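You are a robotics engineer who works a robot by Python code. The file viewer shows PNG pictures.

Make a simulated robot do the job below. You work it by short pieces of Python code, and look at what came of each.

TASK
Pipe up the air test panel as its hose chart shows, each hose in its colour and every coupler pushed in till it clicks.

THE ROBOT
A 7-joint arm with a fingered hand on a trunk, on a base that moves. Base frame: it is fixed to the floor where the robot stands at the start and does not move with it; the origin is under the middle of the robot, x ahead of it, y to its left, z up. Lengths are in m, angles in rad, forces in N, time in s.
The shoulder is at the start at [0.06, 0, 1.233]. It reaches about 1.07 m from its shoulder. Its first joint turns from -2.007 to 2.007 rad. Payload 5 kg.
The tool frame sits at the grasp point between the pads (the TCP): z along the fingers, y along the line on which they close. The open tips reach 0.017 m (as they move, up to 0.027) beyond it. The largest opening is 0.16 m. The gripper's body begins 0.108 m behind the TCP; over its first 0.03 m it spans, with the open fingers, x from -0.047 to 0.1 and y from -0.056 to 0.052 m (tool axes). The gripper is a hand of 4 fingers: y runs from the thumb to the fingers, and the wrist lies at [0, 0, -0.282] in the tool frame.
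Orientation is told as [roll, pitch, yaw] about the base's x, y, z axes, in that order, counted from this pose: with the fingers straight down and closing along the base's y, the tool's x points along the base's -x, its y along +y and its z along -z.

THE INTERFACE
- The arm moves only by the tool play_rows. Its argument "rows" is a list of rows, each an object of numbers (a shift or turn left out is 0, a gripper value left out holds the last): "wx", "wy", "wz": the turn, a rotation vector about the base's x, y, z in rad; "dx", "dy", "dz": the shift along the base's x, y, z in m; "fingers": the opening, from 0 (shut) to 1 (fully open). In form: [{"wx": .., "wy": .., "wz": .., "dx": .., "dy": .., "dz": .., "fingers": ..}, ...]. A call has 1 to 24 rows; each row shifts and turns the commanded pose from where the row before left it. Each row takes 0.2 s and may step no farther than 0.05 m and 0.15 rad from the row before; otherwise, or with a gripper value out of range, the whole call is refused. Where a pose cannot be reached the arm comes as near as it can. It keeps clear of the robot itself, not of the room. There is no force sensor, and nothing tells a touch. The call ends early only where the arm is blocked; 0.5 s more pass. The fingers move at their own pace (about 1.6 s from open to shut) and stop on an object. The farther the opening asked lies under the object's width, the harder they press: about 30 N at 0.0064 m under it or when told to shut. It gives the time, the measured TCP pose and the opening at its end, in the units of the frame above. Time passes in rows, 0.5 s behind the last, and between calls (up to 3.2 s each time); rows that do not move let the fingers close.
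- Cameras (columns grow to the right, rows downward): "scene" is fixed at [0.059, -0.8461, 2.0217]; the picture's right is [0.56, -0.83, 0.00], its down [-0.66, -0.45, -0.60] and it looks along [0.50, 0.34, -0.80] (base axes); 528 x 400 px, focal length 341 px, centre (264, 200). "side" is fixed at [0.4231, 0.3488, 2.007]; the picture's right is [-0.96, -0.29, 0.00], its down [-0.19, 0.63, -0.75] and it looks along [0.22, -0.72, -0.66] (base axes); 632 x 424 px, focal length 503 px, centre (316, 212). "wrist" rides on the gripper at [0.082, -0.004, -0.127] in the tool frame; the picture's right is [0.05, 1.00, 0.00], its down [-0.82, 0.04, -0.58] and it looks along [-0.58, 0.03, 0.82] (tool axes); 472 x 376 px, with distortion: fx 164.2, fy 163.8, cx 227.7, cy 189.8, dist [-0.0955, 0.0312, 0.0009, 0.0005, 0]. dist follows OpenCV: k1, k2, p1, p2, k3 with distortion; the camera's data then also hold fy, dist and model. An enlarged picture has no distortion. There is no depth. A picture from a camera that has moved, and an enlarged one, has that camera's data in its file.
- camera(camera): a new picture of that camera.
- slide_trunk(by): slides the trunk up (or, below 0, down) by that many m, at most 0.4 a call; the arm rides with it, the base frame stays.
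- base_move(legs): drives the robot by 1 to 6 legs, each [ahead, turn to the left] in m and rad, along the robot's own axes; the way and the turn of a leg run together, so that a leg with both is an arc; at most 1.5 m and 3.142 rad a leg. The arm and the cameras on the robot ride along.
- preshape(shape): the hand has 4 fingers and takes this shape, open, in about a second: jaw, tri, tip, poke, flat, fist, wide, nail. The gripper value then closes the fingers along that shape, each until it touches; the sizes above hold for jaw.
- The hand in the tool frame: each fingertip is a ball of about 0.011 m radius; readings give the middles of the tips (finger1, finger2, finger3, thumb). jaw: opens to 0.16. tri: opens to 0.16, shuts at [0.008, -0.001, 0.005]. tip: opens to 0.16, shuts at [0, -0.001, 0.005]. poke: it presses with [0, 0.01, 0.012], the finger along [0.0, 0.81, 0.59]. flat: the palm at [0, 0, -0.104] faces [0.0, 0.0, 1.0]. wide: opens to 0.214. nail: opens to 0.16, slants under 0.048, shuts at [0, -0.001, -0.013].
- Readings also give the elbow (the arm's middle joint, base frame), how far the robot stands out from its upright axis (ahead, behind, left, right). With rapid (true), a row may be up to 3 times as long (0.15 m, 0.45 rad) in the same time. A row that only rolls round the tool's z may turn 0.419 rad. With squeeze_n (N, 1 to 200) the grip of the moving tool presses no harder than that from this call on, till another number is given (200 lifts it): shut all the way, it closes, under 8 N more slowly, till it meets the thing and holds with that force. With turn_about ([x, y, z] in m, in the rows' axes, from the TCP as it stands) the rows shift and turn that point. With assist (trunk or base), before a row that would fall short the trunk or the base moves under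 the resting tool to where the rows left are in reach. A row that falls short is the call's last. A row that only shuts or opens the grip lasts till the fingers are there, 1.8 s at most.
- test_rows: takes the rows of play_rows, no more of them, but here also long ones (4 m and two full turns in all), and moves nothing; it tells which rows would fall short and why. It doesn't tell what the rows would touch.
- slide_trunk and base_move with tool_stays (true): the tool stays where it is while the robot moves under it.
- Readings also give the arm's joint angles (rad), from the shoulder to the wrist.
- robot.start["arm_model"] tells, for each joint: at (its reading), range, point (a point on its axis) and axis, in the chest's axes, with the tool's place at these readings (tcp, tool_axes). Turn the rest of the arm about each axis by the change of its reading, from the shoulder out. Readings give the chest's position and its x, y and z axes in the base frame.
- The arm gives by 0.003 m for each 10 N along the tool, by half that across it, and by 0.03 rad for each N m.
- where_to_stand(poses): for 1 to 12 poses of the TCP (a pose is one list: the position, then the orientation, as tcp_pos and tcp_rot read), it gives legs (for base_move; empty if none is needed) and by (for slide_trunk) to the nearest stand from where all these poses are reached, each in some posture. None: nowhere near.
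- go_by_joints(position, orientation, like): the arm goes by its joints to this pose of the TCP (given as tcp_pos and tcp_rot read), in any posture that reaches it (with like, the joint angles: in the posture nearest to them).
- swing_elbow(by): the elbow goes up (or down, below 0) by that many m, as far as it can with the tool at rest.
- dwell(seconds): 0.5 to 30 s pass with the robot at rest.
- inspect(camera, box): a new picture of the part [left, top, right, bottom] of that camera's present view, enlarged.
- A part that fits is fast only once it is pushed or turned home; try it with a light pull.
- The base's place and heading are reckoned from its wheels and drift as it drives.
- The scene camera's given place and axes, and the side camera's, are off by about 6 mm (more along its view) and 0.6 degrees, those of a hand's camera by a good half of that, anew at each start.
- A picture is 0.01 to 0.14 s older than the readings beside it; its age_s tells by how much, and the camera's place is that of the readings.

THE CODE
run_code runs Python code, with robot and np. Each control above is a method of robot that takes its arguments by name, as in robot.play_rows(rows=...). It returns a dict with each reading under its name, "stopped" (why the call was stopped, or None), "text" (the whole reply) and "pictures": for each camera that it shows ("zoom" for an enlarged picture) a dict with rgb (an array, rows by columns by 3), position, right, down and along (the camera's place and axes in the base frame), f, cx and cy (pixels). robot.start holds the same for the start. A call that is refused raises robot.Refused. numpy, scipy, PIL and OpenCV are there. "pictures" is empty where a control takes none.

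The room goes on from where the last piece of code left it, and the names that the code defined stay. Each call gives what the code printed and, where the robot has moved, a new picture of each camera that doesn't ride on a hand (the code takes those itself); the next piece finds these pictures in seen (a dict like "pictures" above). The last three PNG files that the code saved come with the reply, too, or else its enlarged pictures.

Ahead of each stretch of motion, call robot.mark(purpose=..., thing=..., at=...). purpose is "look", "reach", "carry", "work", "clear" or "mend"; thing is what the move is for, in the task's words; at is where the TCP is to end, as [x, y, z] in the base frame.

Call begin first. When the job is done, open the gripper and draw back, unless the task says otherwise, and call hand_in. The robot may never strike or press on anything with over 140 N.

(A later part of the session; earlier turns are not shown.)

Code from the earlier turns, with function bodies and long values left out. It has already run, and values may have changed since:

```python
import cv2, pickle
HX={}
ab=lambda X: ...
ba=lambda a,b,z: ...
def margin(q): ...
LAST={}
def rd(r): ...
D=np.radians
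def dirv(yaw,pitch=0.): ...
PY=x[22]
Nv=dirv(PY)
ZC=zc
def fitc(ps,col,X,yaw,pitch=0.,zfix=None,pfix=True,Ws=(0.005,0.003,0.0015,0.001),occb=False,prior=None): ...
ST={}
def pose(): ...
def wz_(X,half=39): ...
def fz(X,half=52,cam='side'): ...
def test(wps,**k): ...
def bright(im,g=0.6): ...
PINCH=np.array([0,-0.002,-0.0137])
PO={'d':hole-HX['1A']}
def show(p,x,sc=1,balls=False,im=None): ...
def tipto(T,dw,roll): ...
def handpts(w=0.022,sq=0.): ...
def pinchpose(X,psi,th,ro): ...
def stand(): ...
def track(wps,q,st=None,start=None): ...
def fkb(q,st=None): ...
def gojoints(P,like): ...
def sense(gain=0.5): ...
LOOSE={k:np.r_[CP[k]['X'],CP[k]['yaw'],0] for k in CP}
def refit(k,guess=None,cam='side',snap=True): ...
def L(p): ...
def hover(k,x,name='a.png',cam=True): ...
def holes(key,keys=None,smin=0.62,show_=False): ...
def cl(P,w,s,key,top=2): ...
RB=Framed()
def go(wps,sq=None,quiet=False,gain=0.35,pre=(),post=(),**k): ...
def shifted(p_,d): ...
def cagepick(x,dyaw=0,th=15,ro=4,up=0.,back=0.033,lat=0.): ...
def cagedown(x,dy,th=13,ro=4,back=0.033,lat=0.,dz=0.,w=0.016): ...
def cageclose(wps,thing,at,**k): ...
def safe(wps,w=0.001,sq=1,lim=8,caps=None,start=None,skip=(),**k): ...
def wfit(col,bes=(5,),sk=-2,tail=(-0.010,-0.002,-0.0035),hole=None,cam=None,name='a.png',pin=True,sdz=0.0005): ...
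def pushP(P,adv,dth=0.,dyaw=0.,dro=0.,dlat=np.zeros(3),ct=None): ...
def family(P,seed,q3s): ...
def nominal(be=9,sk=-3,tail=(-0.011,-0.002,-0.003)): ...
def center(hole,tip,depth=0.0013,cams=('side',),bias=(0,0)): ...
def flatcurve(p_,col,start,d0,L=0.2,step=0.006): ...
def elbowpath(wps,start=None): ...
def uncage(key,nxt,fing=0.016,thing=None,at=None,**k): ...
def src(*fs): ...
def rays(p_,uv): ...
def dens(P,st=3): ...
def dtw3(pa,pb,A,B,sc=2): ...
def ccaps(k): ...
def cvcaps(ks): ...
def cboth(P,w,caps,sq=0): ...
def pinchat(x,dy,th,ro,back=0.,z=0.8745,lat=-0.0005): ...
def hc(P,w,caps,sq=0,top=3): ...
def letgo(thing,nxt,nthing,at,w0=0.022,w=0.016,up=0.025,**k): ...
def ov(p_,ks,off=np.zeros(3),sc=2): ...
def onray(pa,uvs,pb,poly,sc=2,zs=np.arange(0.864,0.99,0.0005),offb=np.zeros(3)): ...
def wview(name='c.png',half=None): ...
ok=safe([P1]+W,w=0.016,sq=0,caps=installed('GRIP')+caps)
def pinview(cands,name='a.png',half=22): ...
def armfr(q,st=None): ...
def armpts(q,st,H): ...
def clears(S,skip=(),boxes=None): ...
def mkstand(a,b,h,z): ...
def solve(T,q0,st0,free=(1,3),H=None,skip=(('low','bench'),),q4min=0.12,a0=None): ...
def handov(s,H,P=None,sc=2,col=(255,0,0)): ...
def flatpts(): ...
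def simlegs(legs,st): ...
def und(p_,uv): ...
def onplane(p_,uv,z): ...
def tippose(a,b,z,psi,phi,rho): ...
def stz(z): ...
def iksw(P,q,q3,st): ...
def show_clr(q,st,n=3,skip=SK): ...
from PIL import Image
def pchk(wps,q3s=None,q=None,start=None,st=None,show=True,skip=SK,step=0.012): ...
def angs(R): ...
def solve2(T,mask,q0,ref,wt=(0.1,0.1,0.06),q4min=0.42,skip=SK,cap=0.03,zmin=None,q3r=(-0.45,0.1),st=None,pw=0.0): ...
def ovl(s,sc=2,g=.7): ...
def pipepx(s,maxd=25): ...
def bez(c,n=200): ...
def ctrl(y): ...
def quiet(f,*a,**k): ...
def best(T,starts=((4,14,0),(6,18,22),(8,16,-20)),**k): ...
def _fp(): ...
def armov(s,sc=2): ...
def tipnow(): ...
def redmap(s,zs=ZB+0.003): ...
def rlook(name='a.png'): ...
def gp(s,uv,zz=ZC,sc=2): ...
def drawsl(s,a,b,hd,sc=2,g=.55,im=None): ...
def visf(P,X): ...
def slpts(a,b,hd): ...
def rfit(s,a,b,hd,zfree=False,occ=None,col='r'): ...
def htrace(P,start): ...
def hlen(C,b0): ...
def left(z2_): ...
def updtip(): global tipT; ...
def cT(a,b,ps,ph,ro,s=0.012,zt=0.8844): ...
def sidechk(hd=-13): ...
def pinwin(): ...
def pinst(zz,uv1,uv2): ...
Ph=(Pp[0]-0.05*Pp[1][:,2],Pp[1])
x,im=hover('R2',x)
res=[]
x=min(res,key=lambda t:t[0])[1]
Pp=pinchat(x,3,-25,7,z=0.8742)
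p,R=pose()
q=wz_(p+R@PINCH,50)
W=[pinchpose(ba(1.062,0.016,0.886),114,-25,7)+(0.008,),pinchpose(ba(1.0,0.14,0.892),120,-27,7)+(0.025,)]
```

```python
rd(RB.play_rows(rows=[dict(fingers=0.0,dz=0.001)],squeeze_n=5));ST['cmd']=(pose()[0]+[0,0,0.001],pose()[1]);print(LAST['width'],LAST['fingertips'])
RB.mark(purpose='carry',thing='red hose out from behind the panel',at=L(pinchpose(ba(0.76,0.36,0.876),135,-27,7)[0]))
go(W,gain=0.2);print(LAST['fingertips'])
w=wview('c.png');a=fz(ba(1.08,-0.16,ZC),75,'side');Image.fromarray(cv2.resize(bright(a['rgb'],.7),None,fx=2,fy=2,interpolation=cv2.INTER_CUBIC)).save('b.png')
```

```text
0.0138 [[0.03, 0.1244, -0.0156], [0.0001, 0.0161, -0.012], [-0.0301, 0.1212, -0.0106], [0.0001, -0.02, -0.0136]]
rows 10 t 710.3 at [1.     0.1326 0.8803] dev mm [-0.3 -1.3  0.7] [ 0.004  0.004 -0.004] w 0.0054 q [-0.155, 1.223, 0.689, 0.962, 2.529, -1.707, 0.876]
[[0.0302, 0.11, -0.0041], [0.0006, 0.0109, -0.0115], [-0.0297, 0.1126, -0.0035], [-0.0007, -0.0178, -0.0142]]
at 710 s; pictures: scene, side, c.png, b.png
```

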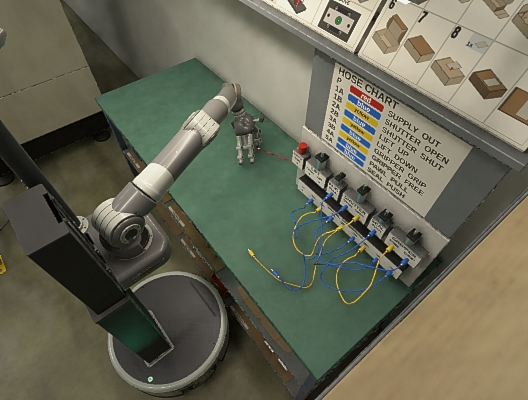

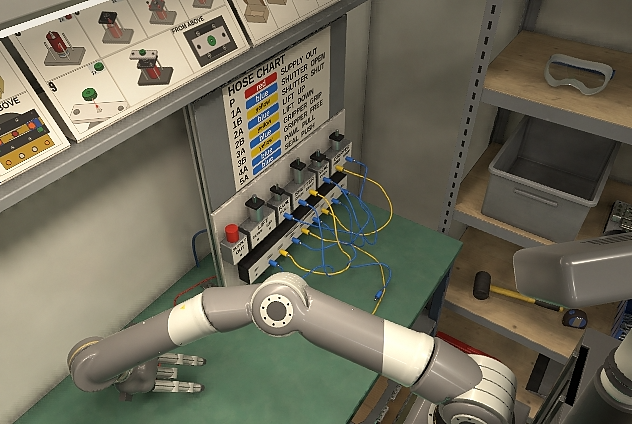

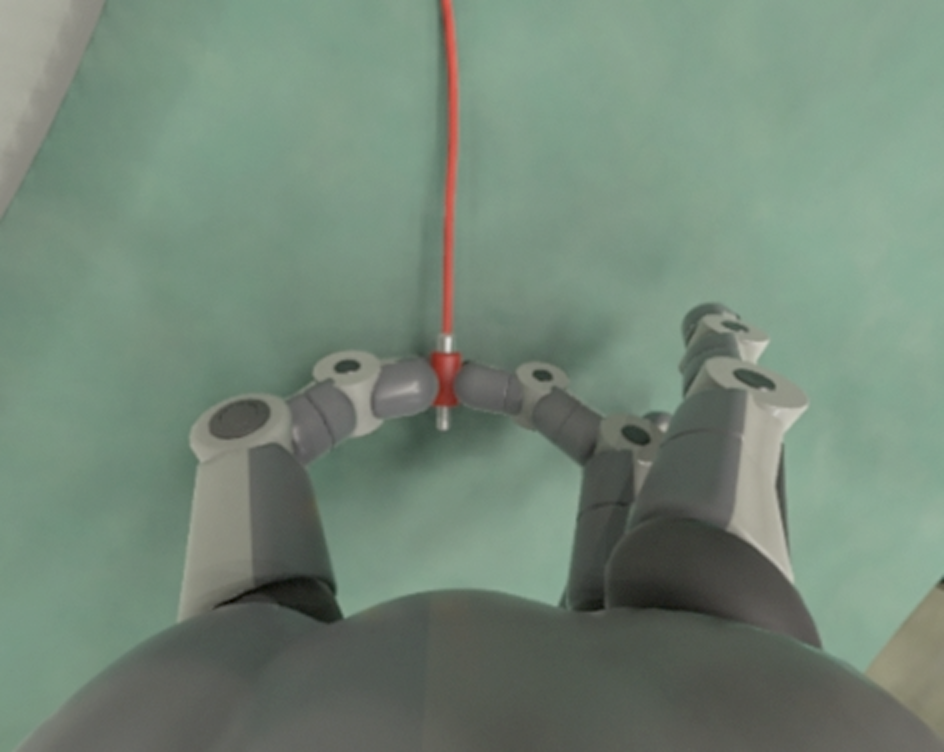

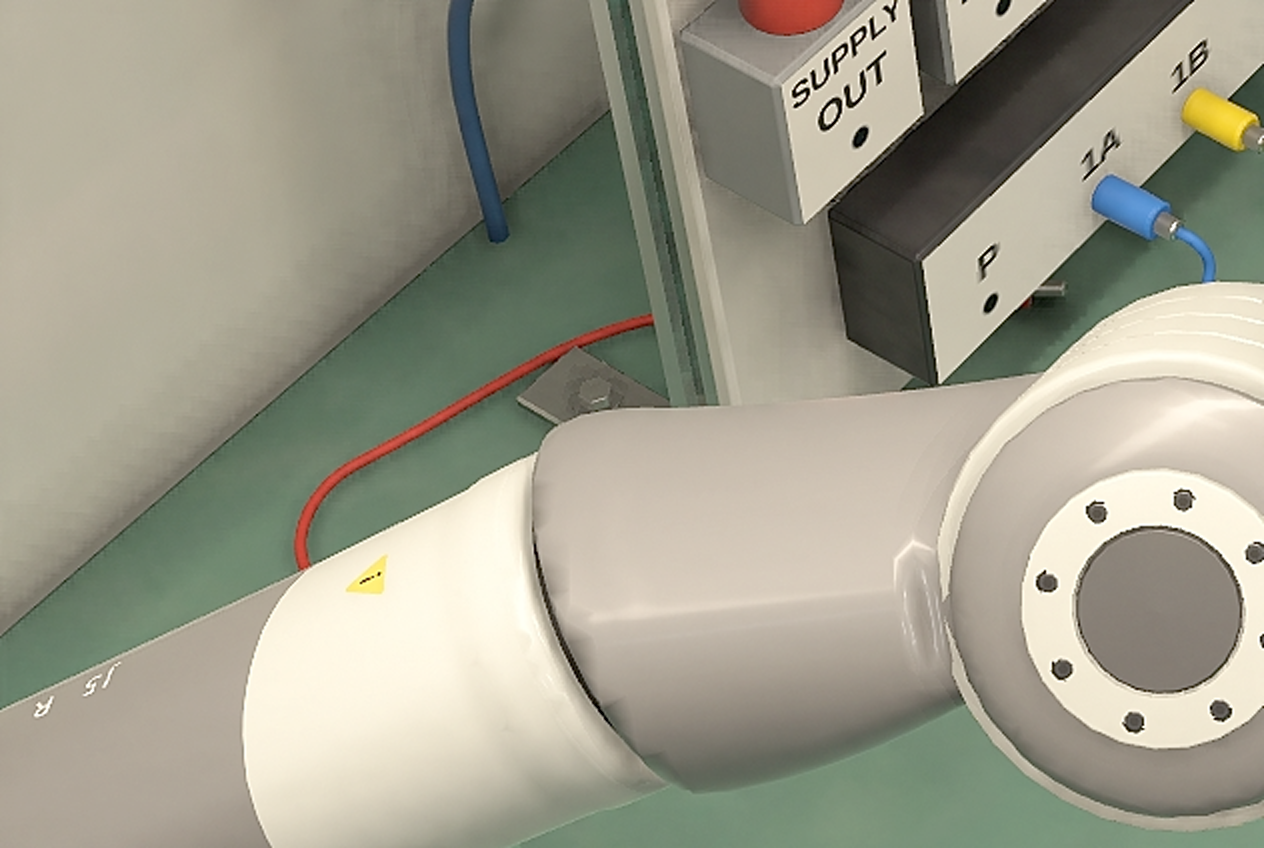

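```python
W=[pinchpose(ba(0.905,0.285,0.892),124,-27,7)+(0.028,)]
test(W);print(track(W,np.array(LAST['joint angles'])))
go(W,gain=0.2);print(LAST['fingertips'])
w=wview('c.png');a=fz(ba(1.08,-0.10,ZC),80,'side');Image.fromarray(cv2.resize(bright(a['rgb'],.7),None,fx=2,fy=2,interpolation=cv2.INTER_CUBIC)).save('b.png')
```

```text
8 rows: every row is in reach
(array([-0.3215,  1.273 ,  0.8677,  0.9954,  2.4938, -1.8792,  1.1486]), np.float64(0.0), np.float64(0.35), np.float64(0.05))
rows 8 t 712.4 at [0.9054 0.2777 0.8802] dev mm [-1.2 -1.1  0.1] [ 0.002 -0.001 -0.003] w 0.0054 q [-0.377, 1.218, 0.712, 1.005, 2.588, -1.778, 1.082]
[[0.0302, 0.11, -0.0041], [0.0006, 0.0109, -0.0115], [-0.0297, 0.1126, -0.0035], [-0.0007, -0.0178, -0.0142]]
at 712 s; pictures: scene, side, c.png, b.png
```

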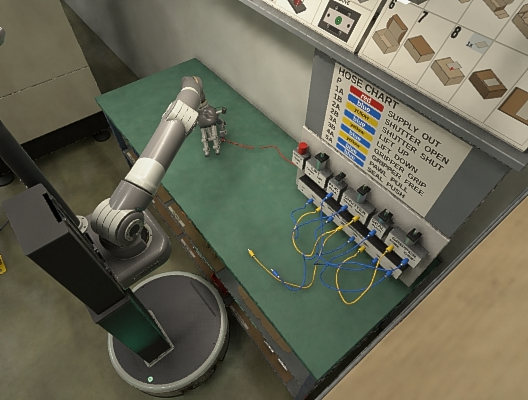

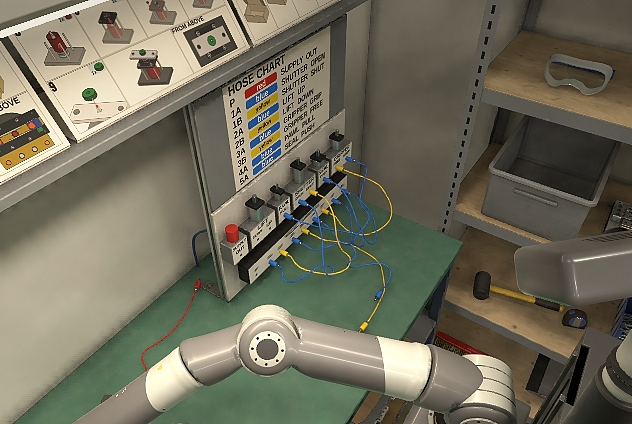

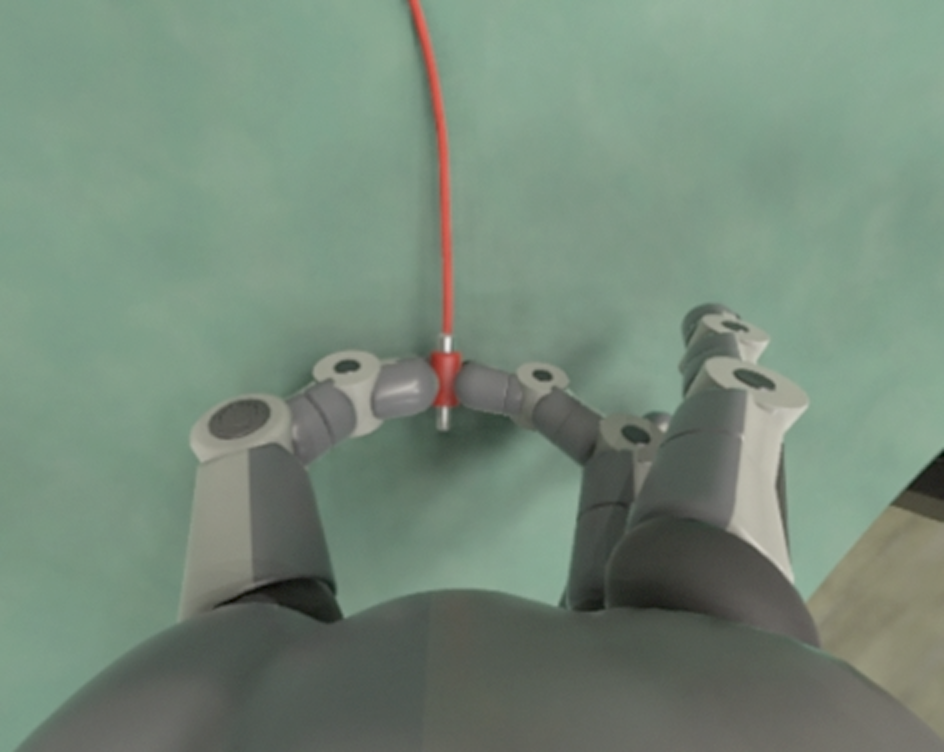

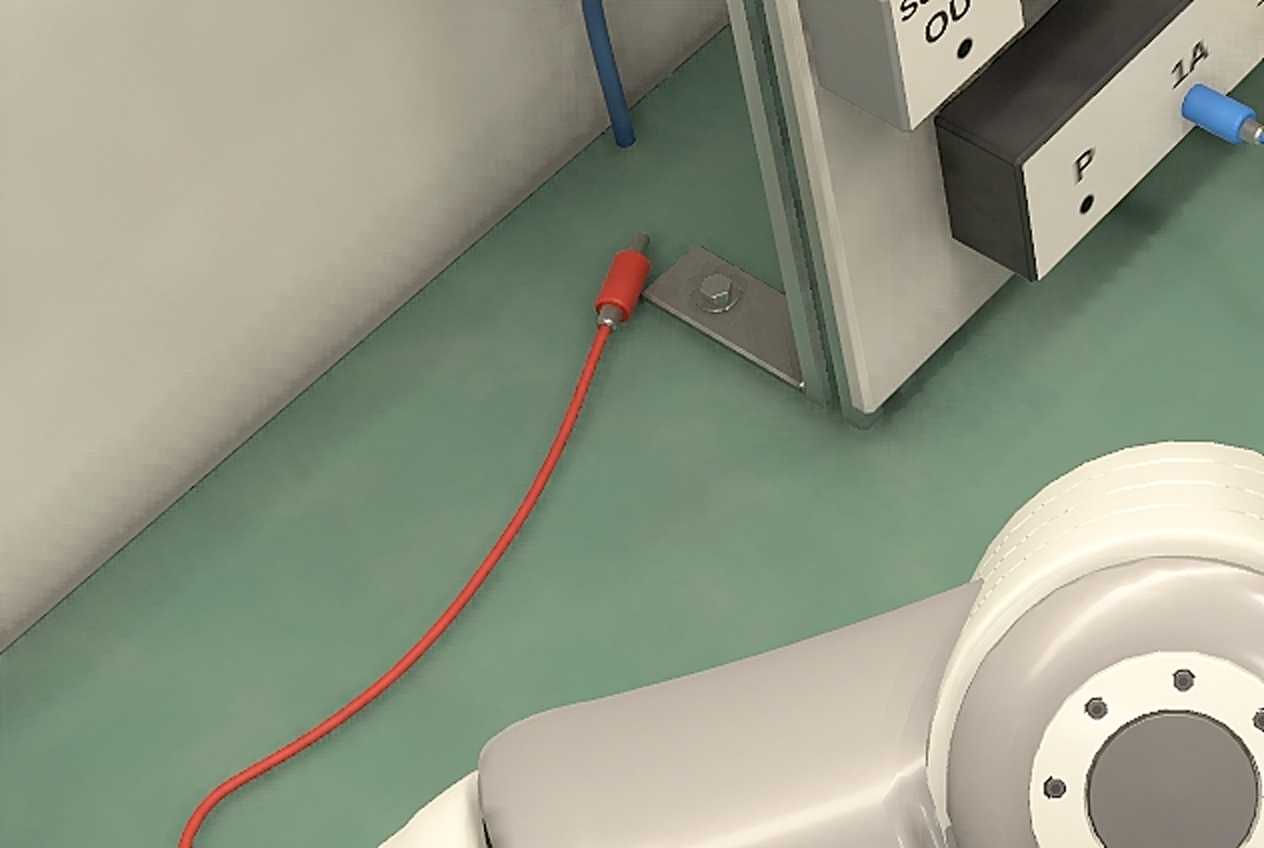

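```python
W=[pinchpose(ba(0.84,0.335,0.892),135,-27,7)+(0.028,),pinchpose(ba(0.795,0.36,0.889),140,-25,9)+(0.02,),pinchpose(ba(0.79,0.362,0.8805),140,-22,10)+(0.005,)]
print(cl(W[-1][:2],0.005,0.5,None,4));test(W);print(track(W,np.array(LAST['joint angles'])))
go(W,gain=0.2);print(LAST['fingertips'])
Image.fromarray(refit('R1',(1.08,-0.04,-62))).save('a.png');w=wview('c.png')
```

```text
[(1.8, 'thumb', 'bench'), (9.4, 'finger', 'bench'), (9.8, 'front', 'bench'), (31.9, 'rear', 'bench')]
10 rows: every row is in reach
(array([-0.4052,  1.2095,  0.8956,  1.2322,  2.4926, -1.7669,  1.0969]), np.float64(0.0), np.float64(0.33), np.float64(0.07))
rows 10 t 714.6 at [0.7909 0.3556 0.8682] dev mm [-1.7  0.4 -0.8] [0.001 0.001 0.003] w 0.0051 q [-0.45, 1.162, 0.799, 1.236, 2.548, -1.695, 1.045]
[[0.0302, 0.11, -0.0041], [0.0006, 0.0109, -0.0115], [-0.0297, 0.1126, -0.0035], [-0.0007, -0.0178, -0.0142]]
R1 side [ 1.068  -0.0333] -62.0 77 0.1
at 715 s; pictures: scene, side, a.png, c.png
```

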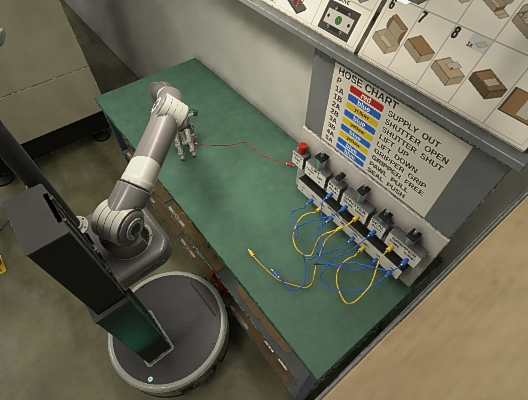

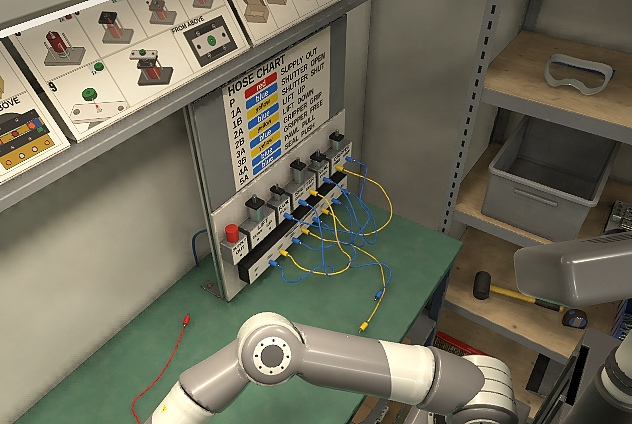

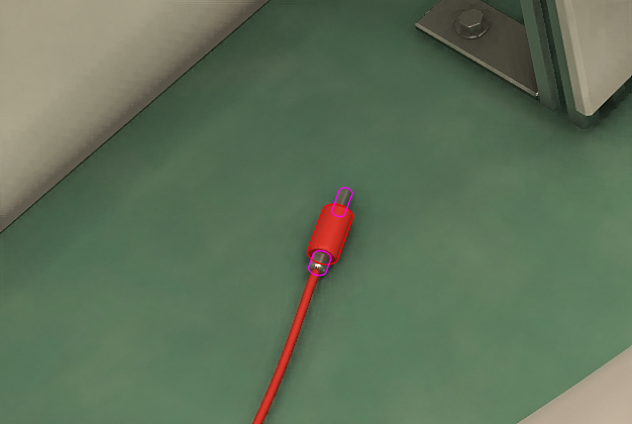

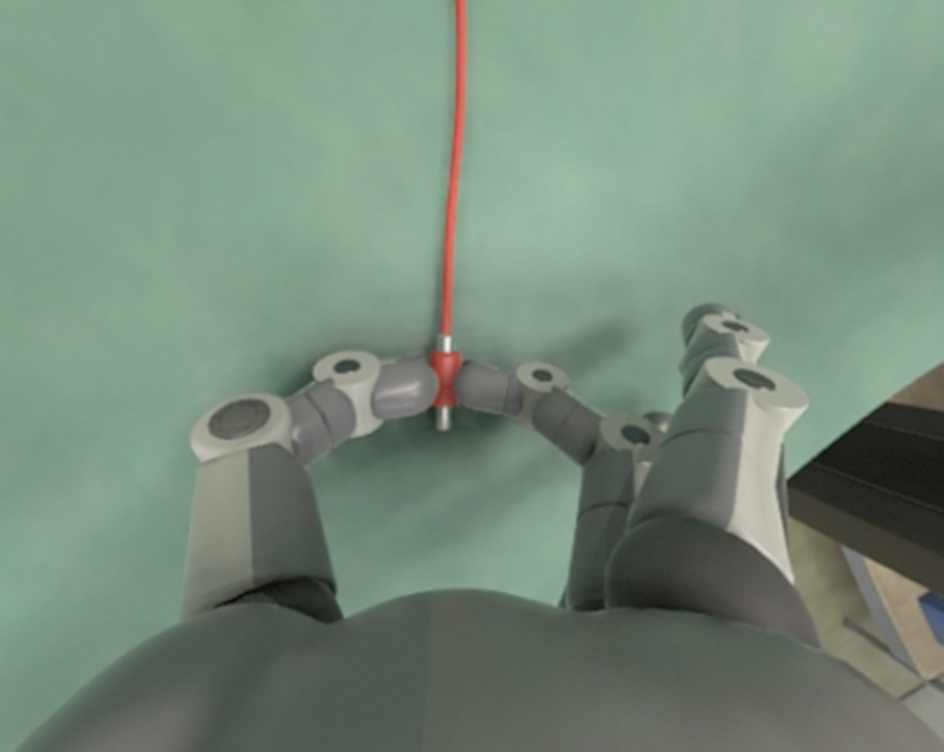

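```python
p,R=pose();P1=(p-0.10*R[:,2]*0+np.array([0,0,0.10])+ba(-0.02,-0.03,0),R,0.035);RB.mark(purpose='clear',thing='red hose',at=L(P1[0]))
rd(RB.play_rows(rows=[dict(fingers=0.024/0.16)],squeeze_n=30))
go([(p+[0,0,0.025],R,0.012),P1],fing=0.022)
x=LOOSE['R1'].copy();x[:3]+=ba(0.0,0.005,0)
Hs=handpts(0.016);Hs.pop('wrist');st=stand();q0=np.array(LAST['joint angles'])
for up in(0.05,0.10):
  for T in(cagepick(x,0,12,4,up,0.031),pinchpose(ba(0.95,0.08,0.9+up),-62,12,4),pinchpose(ba(0.88,0.14,0.9+up),-62,12,4)):
    q1,e=iksw(T,np.array([0.2,1,0.6,1.2,-0.6,1.3,0.2]),0.6,st);o=[]
    for f in np.linspace(0,1,21):
        S=armpts(q0+(q1-q0)*f,st,Hs)[0];c=sorted(clears(S,(),('plate','post','wall','supply','terminal','knob','ledge')))[0];o.append((round(c[0]*1000),c[1],c[2],round(f,2)))
    print(np.round(ab(T[0]),3),np.round(q1,2),round(e,4),sorted(o)[:2])
```

```text
rows 6 t 717.7 at [0.7706 0.326  0.9678] dev mm [-0.9  1.1 -1. ] [ 0.003 -0.001  0.003] w 0.0223 q [-0.361, 0.948, 0.86, 1.398, 2.681, -1.77, 1.063]
[ 1.057 -0.002  0.911] [ 0.16  1.06  0.6   1.1  -1.16  1.26 -0.27] 0.0 [(-1, 'rear', 'wall', np.float64(0.6)), (0, 'front', 'wall', np.float64(0.7))]
[0.954 0.079 0.937] [ 0.1   0.82  0.6   1.49 -1.09  1.14  0.02] 0.0 [(68, 'thumb', 'bench', np.float64(0.95)), (71, 'thumb', 'bench', np.float64(0.9))]
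[0.884 0.139 0.937] [ 0.    0.73  0.6   1.66 -1.07  1.09  0.21] 0.0 [(69, 'thumb', 'bench', np.float64(0.95)), (71, 'thumb', 'bench', np.float64(0.9))]
[ 1.057 -0.002  0.961] [ 0.16  0.99  0.6   1.08 -1.13  1.34 -0.34] 0.0 [(1, 'front', 'wall', np.float64(0.7)), (1, 'rear', 'wall', np.float64(0.6))]
[0.954 0.079 0.987] [ 0.1   0.75  0.6   1.47 -1.04  1.22 -0.07] 0.0 [(83, 'rear', 'wall', np.float64(0.5)), (83, 'rear', 'wall', np.float64(0.55))]
[0.884 0.139 0.987] [ 0.    0.65  0.6   1.63 -1.    1.17  0.11] 0.0 [(96, 'front', 'bench', np.float64(0.1)), (97, 'front', 'bench', np.float64(0.15))]
at 718 s; pictures: scene, side
```

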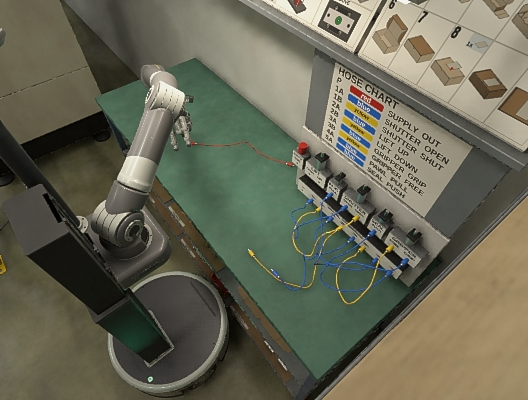

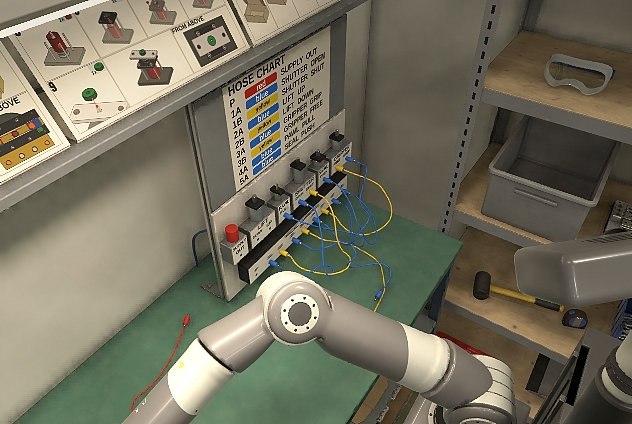

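```python
RB.mark(purpose='reach',thing='red hose, end for P',at=L(cagepick(x,0,12,4,0,0.031)[0]))
T=pinchpose(ba(0.92,0.11,0.995),-62,12,4);q1,e=iksw(T,np.array([0.2,1,0.6,1.2,-0.6,1.3,0.2]),0.65,st)
gojoints(T,q1)
Ph=cagepick(x,0,12,4,0.05,0.031)
ok=safe([Ph,cagepick(x,0,12,4,0.002,0.031)],w=0.016,sq=0,skip=('thumb','finger','rear','front'));print(ok)
```

```text
Traceback (most recent call last):
  File "code462", line 3, in <module>
    gojoints(T,q1)
    ~~~~~~~~^^^^^^
  File "code164", line 10, in go_by_joints
    M=Rz(-FR['d']);return _fix(robot.go_by_joints(position=L(M@(np.array(position)-FR['t'])),orientation=L(R2rpy(M@rpy2R(orientation))),**k))
                               ~~~~~~~~~~~~~~~~~~^^^^^^^^^^^^^^^^^^^^^^^^^^^^^^^^^^^^^^^^^^^^^^^^^^^^^^^^^^^^^^^^^^^^^^^^^^^^^^^^^^^^^^^^^^^
Refused: it found no way there; nothing moved
at 718 s; pictures: scene, side
```

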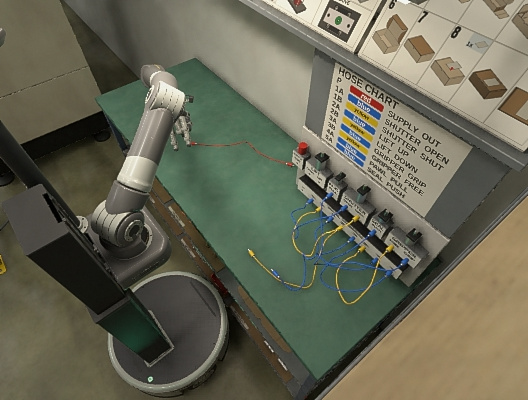

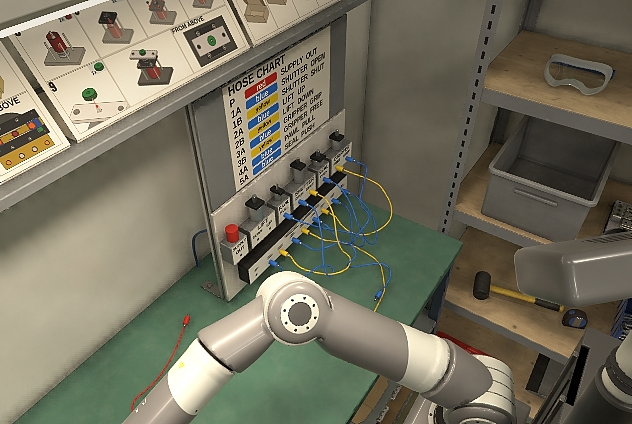

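```python
Ph=cagepick(x,5,12,4,0.05,0.031)
V1=pinchpose(ba(0.88,0.2,0.99),60,-8,5);V2=pinchpose(ba(0.99,0.06,0.96),-25,8,4)
ok=safe([V1,V2,Ph,cagepick(x,5,12,4,0.002,0.031)],w=0.016,sq=0,skip=('thumb','finger','rear','front'));print(ok)
nominal(11,-2);key='P'
for ro in(-9,0,14):
    P=tipto(HX[key]+PO['d']-0.018*Nv,dirv(PY,D(1.5)),D(ro));P3=pushP(tipto(HX[key]+PO['d']+0.0013*Nv,dirv(PY,D(0.7)),D(ro)),0.0137,5,5,0,ba(0,0,0.001),(-0.008,-0.002,-0.0035))
    print(ro,cl(P,0.001,1,key,3),cl(P3,0.001,1,key,3),cl(P3,0.016,0,key,3))
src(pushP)
```

```text
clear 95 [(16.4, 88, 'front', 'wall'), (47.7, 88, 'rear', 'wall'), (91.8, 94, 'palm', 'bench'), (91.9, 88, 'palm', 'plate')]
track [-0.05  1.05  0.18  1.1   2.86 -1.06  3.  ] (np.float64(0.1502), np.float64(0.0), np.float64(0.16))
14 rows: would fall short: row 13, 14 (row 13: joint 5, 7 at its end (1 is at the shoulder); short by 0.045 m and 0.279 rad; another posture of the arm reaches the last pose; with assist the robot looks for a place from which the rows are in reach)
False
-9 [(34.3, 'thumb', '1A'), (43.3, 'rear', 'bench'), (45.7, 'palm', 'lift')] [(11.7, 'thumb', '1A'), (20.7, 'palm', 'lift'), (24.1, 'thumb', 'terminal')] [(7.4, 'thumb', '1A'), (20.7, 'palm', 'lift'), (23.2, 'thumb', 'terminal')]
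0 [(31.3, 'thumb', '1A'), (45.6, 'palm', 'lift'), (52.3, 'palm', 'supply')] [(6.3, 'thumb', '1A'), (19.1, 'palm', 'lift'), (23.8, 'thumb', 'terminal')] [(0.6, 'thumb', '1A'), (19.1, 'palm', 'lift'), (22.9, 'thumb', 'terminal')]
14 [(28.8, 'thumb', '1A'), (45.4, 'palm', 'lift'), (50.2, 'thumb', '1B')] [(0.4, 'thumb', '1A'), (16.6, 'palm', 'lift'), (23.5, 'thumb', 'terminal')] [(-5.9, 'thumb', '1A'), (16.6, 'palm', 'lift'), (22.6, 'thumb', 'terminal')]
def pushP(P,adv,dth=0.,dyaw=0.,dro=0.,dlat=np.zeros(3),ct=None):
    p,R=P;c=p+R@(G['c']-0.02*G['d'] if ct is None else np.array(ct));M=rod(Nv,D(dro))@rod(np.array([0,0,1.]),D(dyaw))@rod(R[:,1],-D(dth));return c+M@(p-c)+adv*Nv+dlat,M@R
at 718 s; pictures: scene, side
```

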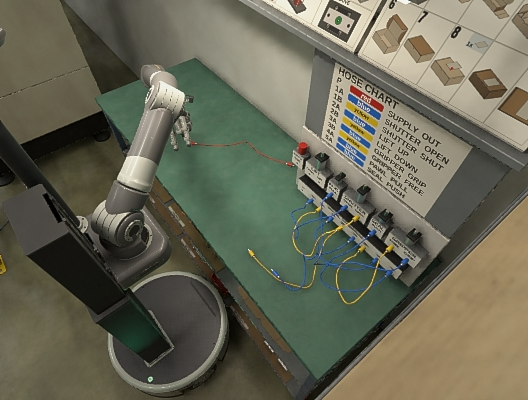

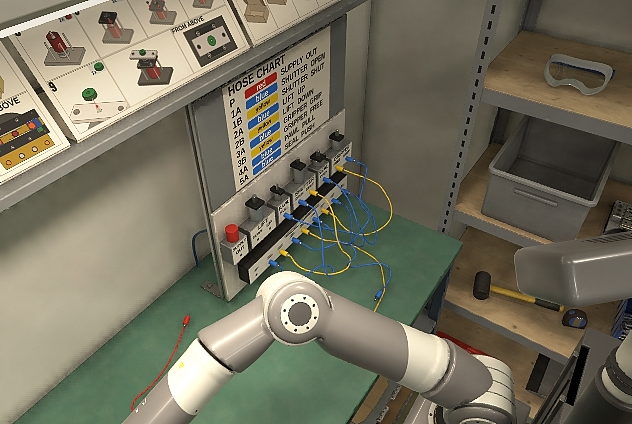

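```python
def jdev(qa,qb):
    Pz=np.array([fkb(qa+(qb-qa)*f,st)[0] for f in np.linspace(0,1,25)]);d=Pz[-1]-Pz[0];t=np.clip((Pz-Pz[0])@d/(d@d),0,1);return np.linalg.norm(Pz-Pz[0]-t[:,None]*d,axis=1).max(),min(Pz[0,2],Pz[-1,2])-Pz[:,2].min()
q0=np.array(LAST['joint angles']);print('refused one',jdev(q0,q1))
print('earlier ok',jdev(np.array([0.574,0.71,1.127,1.929,-1.094,1.192,-1.689]),np.array([-0.49,0.91,-0.1,1.5,2.3,-1.15,0.98])))
out=[]
for X_,yw,th,ro in[(X_,yw,th,ro) for X_ in((0.95,0.09,1.0),(0.88,0.14,1.0),(0.98,0.06,1.02)) for yw in(-62,-30) for th in(12,30,45) for ro in(4,25,-20)]:
    T=pinchpose(ba(*X_),yw,th,ro)
    for q3 in(0.2,0.8):
        qb,e=iksw(T,np.array([0.2,1,q3,1.2,-0.6,1.0,0.2]),q3,st)
        if e<1e-4 and margin(qb)>0.1:
            d=jdev(q0,qb);out.append((round(d[0],3),round(d[1],3),X_,yw,th,ro,np.round(qb,2)))
for o in sorted(out,key=lambda t:t[0])[:8]: print(o)
```

```text
refused one (np.float64(0.31999770609796085), np.float64(0.0))
earlier ok (np.float64(0.24088748772873275), np.float64(0.02121829619178095))
(np.float64(0.055), np.float64(0.002), (0.88, 0.14, 1.0), -30, 30, 25, array([-0.26,  0.39,  0.2 ,  2.12,  1.62, -0.33, -2.03]))
(np.float64(0.057), np.float64(0.002), (0.95, 0.09, 1.0), -30, 45, 25, array([-0.23,  0.51,  0.2 ,  2.05,  1.29, -0.62, -1.61]))
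(np.float64(0.062), np.float64(0.001), (0.98, 0.06, 1.02), -30, 45, 25, array([-0.15,  0.5 ,  0.2 ,  2.  ,  1.3 , -0.53, -1.73]))
(np.float64(0.217), np.float64(0.0), (0.95, 0.09, 1.0), -30, 12, 25, array([-0.  ,  0.52,  0.2 ,  1.81,  0.11,  0.45, -1.12]))
(np.float64(0.227), np.float64(0.0), (0.98, 0.06, 1.02), -30, 12, 25, array([ 0.05,  0.54,  0.2 ,  1.7 ,  0.09,  0.55, -1.2 ]))
(np.float64(0.266), np.float64(0.043), (0.88, 0.14, 1.0), -30, 45, 25, array([-0.39,  0.45,  0.2 ,  2.17, -2.1 ,  0.74,  1.25]))
(np.float64(0.267), np.float64(0.041), (0.88, 0.14, 1.0), -30, 45, 4, array([-0.46,  0.52,  0.2 ,  1.97, -1.62,  0.93,  0.48]))
(np.float64(0.269), np.float64(0.044), (0.88, 0.14, 1.0), -30, 45, 25, array([ 0.12,  0.59,  0.8 ,  2.17, -2.24,  1.06,  1.01]))
at 718 s; pictures: none, as the robot has not moved
```

```python
out=[]
for X_,yw,th,ro in[(X_,yw,th,ro) for X_ in((0.95,0.09,1.0),(0.91,0.12,1.0)) for yw in(-55,-40,-25) for th in(5,12,20) for ro in(18,25,32)]:
    T=pinchpose(ba(*X_),yw,th,ro)
    for q3 in(0.2,0.5):
        qb,e=iksw(T,np.array([0.,0.6,q3,1.7,0.,0.5,-1.0]),q3,st)
        if e<1e-4 and margin(qb)>0.1 and qb[5]>0.35:
            d=jdev(q0,qb);out.append((round(d[0],3),round(d[1],3),X_,yw,th,ro,np.round(qb,2)))
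out.sort(key=lambda t:t[0])
for o in out[:10]:
    cs=[]
    for f in np.linspace(0,1,15):
        c=sorted(clears(armpts(q0+(o[6]-q0)*f,st,Hs)[0],(),('plate','post','wall','supply','terminal','knob','ledge')))[0];cs.append((round(c[0]*1000),c[1],c[2]))
    print(o,min(cs))
```

```text
(np.float64(0.154), np.float64(0.001), (0.91, 0.12, 1.0), -25, 12, 32, array([-0.  ,  0.45,  0.2 ,  1.97,  0.71,  0.35, -1.7 ])) (98, 'thumb', 'bench')
(np.float64(0.167), np.float64(0.001), (0.95, 0.09, 1.0), -25, 12, 32, array([ 0.06,  0.52,  0.2 ,  1.85,  0.6 ,  0.43, -1.69])) (67, 'front', 'wall')
(np.float64(0.178), np.float64(0.001), (0.95, 0.09, 1.0), -40, 5, 32, array([ 0.04,  0.52,  0.2 ,  1.84,  0.48,  0.42, -1.33])) (68, 'front', 'wall')
(np.float64(0.18), np.float64(0.002), (0.91, 0.12, 1.0), -25, 5, 32, array([ 0.03,  0.5 ,  0.2 ,  1.88,  0.58,  0.55, -1.7 ])) (86, 'front', 'wall')
(np.float64(0.192), np.float64(0.002), (0.95, 0.09, 1.0), -25, 5, 32, array([ 0.09,  0.57,  0.2 ,  1.76,  0.49,  0.63, -1.7 ])) (51, 'front', 'wall')
(np.float64(0.196), np.float64(0.0), (0.95, 0.09, 1.0), -25, 12, 32, array([ 0.3 ,  0.57,  0.5 ,  1.85,  0.2 ,  0.36, -1.33])) (61, 'front', 'wall')
(np.float64(0.202), np.float64(0.0), (0.91, 0.12, 1.0), -25, 5, 32, array([ 0.27,  0.54,  0.5 ,  1.88,  0.28,  0.47, -1.44])) (80, 'rear', 'wall')
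(np.float64(0.208), np.float64(0.0), (0.91, 0.12, 1.0), -25, 12, 25, array([-0.05,  0.46,  0.2 ,  1.9 ,  0.2 ,  0.42, -1.23])) (96, 'front', 'wall')
(np.float64(0.211), np.float64(0.0), (0.95, 0.09, 1.0), -40, 5, 32, array([ 0.28,  0.56,  0.5 ,  1.84,  0.06,  0.36, -0.96])) (62, 'front', 'wall')
(np.float64(0.213), np.float64(0.0), (0.95, 0.09, 1.0), -25, 5, 32, array([ 0.32,  0.62,  0.5 ,  1.76,  0.19,  0.56, -1.45])) (47, 'front', 'wall')
at 718 s; pictures: none, as the robot has not moved
```

```python
o=out[3];T=pinchpose(ba(*o[2]),*o[3:6])
gojoints(T,o[6])
Ph=cagepick(x,0,12,4,0.05,0.031)
ok=safe([Ph,cagepick(x,0,12,4,0.002,0.031)],w=0.016,sq=0,skip=('thumb','finger','rear','front'));print(ok)
```

```text
t 723.9 at [0.9146 0.1276 0.9895] dev [-0.9  0.  -0.1] q [0.052, 0.499, 0.225, 1.887, 0.569, 0.543, -1.689] elbow [ 0.54 -0.07  1.48]
clear 33 [(13.0, 26, 'front', 'wall'), (39.8, 26, 'rear', 'wall'), (91.4, 26, 'finger', 'wall'), (96.2, 25, 'palm', 'plate')]
track [-0.37  1.09 -0.44  1.1  -0.01  1.02 -0.71] (np.float64(0.0), np.float64(0.73), np.float64(0.14))
9 rows: every row is in reach
True
at 724 s; pictures: scene, side
```

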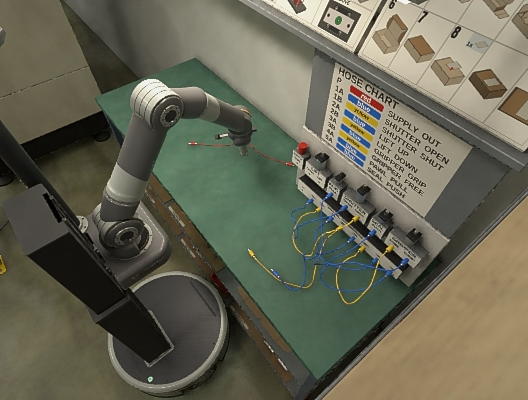

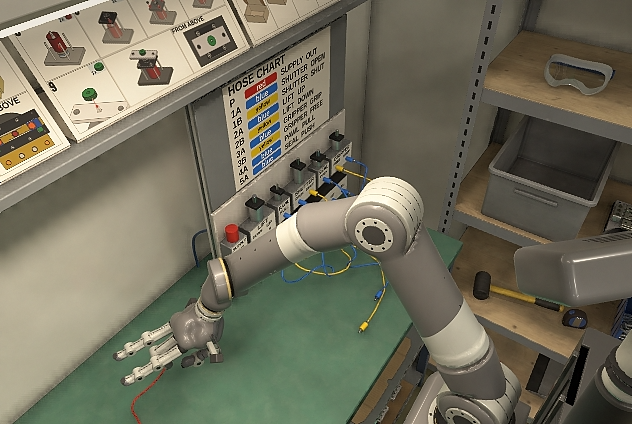

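```python
dy=5;Ph=cagepick(x,dy,12,4,0.05,0.031)
go([Ph+(0.03,)],fing=0.016,post=[{}])
q=wz_(x[:3],45);y,n,e=fitc([q],'r',x[:3],x[3],zfix=None,prior=lambda y:[(y[2]-0.869)/0.0015]);print(np.round(ab(y[:3]),4),round(np.degrees(y[3]-PY),1),n,round(e,2))
x=y;Image.fromarray(cv2.resize(bright(show(q,y),.6),None,fx=2,fy=2,interpolation=cv2.INTER_CUBIC)).save('a.png');print(cl(cagepick(x,dy,12,4,0,0.031),0.016,0,None,5))
```

```text
rows 10 t 726.0 at [ 1.0578 -0.0019  0.9116] dev mm [ 0.9 -0.5  0.9] [ 0.001  0.003 -0.   ] w 0.0152 q [-0.375, 1.016, -0.454, 1.119, -0.019, 1.082, -0.834]
[ 1.067  -0.0306  0.8679] -62.0 68 0.62
[(-0.4, 'thumb', 'bench'), (2.2, 'finger', 'bench'), (6.0, 'rear', 'bench'), (17.5, 'front', 'wall'), (18.5, 'front', 'bench')]
at 726 s; pictures: scene, side, a.png
```

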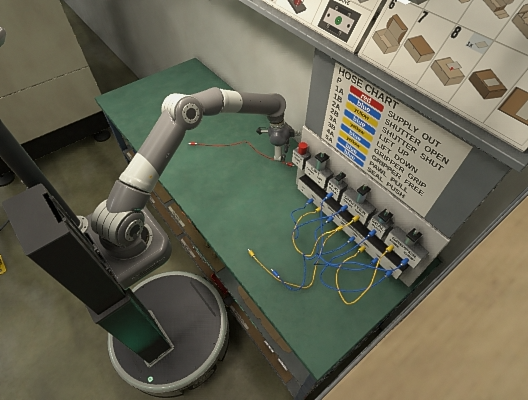

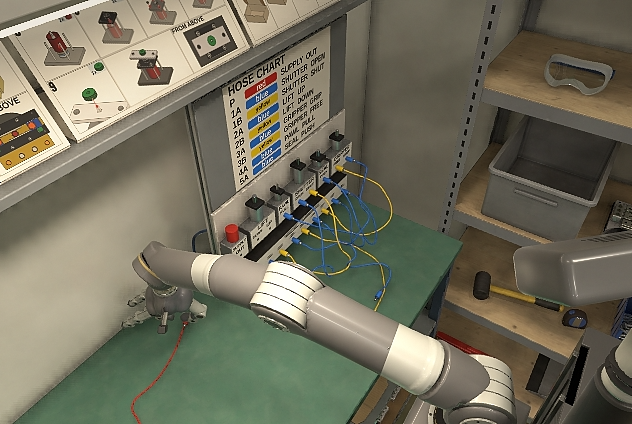

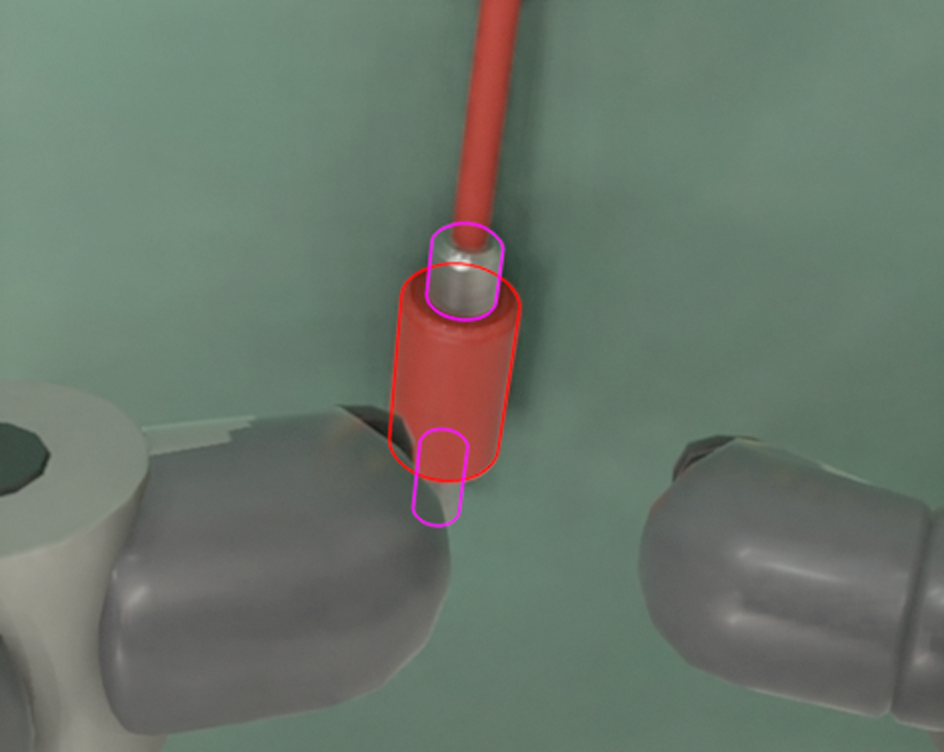

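```python
cagedown(x,dy,12,4,back=0.031,dz=-0.002)
nominal(11,-2);key='P';ro=-9;p,R=pose()
W=[(p+[0,0,0.014],R,0.007),pinchpose(ba(0.99,-0.02,0.93),-45,12,4),pinchpose(ba(0.89,-0.09,0.955),-18,11,-3),pinchpose(ba(0.875,-0.19,0.955),-3,10,-8),tipto(HX[key]+PO['d']-0.018*Nv,dirv(PY,D(1.5)),D(ro))+(0.014,)]
elbowpath(W);print(safe(W,vmax=0.03,skip=('thumb','finger','rear','front')))
```

```text
rows 8 t 728.0 at [ 1.0564 -0.0041  0.8593] dev mm [-0.4 -1.3  1.2] [-0.001 -0.001  0.001] w 0.0167 q [-0.365, 1.077, -0.428, 1.14, 0.016, 0.979, -0.801]
[[-0.0003, 0.0191, -0.0118], [0.0003, -0.0204, -0.0152]]
elbow b min -0.105 end [ 0.55 -0.11  1.47]
clear 45 [(34.3, 44, 'thumb', '1A'), (37.0, 0, 'front', 'wall'), (45.7, 44, 'palm', 'lift'), (49.4, 44, 'palm', 'supply')]
track [ 0.13  0.53 -0.1   1.86 -0.26  0.59 -1.87] (np.float64(0.0), np.float64(0.68), np.float64(0.13))
16 rows: every row is in reach
True
at 728 s; pictures: scene, side, a.png
```

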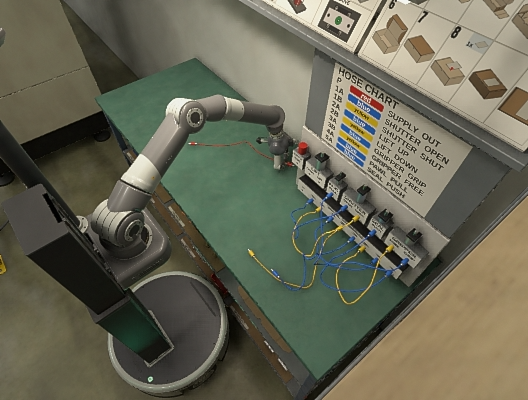

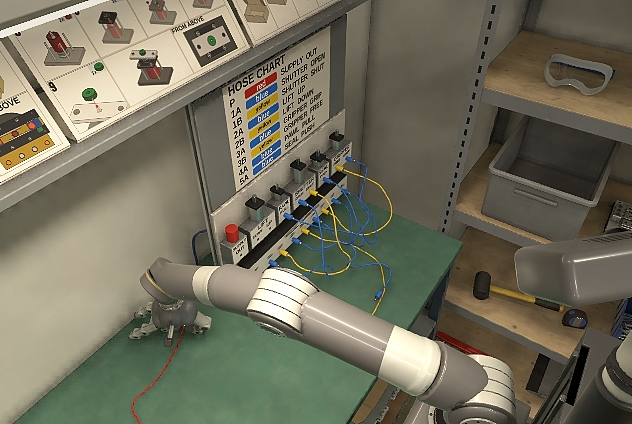

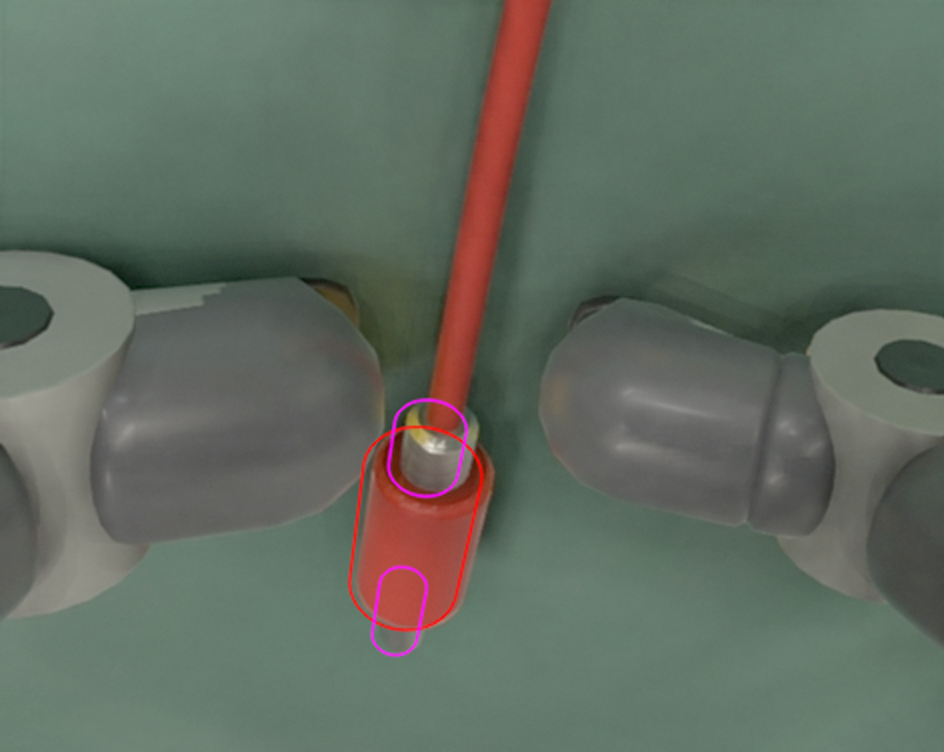

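```python
cageclose(W,'red hose to P',W[-1][0],vmax=0.03,post=[{}])
col='r';hole=holes(key,'self');x,tip=wfit(col,(4,9,14,19),hole=hole,cam=('side',),tail=(-0.011,-0.002,-0.003),sdz=0.0002)
```

```text
rows 17 t 733.2 at [ 0.8955 -0.218   0.9402] dev mm [-0.6  1.1  0.3] [-0.001 -0.004 -0.003] w 0.0003 q [0.042, 0.538, -0.206, 1.869, -0.147, 0.578, -1.944]
[[0.0295, 0.0931, 0.0058], [-0.0002, 0.0076, -0.011], [-0.0298, 0.095, 0.0049], [-0.0005, -0.013, -0.0134]]
holes [('P', 0.99)] err 0.01 off [ 1.   0.3 -2. ]
4 -> 6.4 {'s': (35, 0.8), 'p': (10, 1.0), 't': (9, 1.9)}
9 -> 13.2 {'s': (37, 0.5), 'p': (17, 0.5), 't': (8, 4.0)}
14 -> 13.4 {'s': (37, 0.4), 'p': (17, 0.5), 't': (5, 4.2)}
19 -> 20.9 {'s': (45, 0.7), 'p': (0, None), 't': (5, 1.8)}
tail [-11.4  -4.   -3. ] beta 13.2 skew -4.0 | yaw -2.4 pitch -0.3 tip from hole [-17.1  -3.   -0. ]
at 733 s; pictures: scene, side, a.png
```

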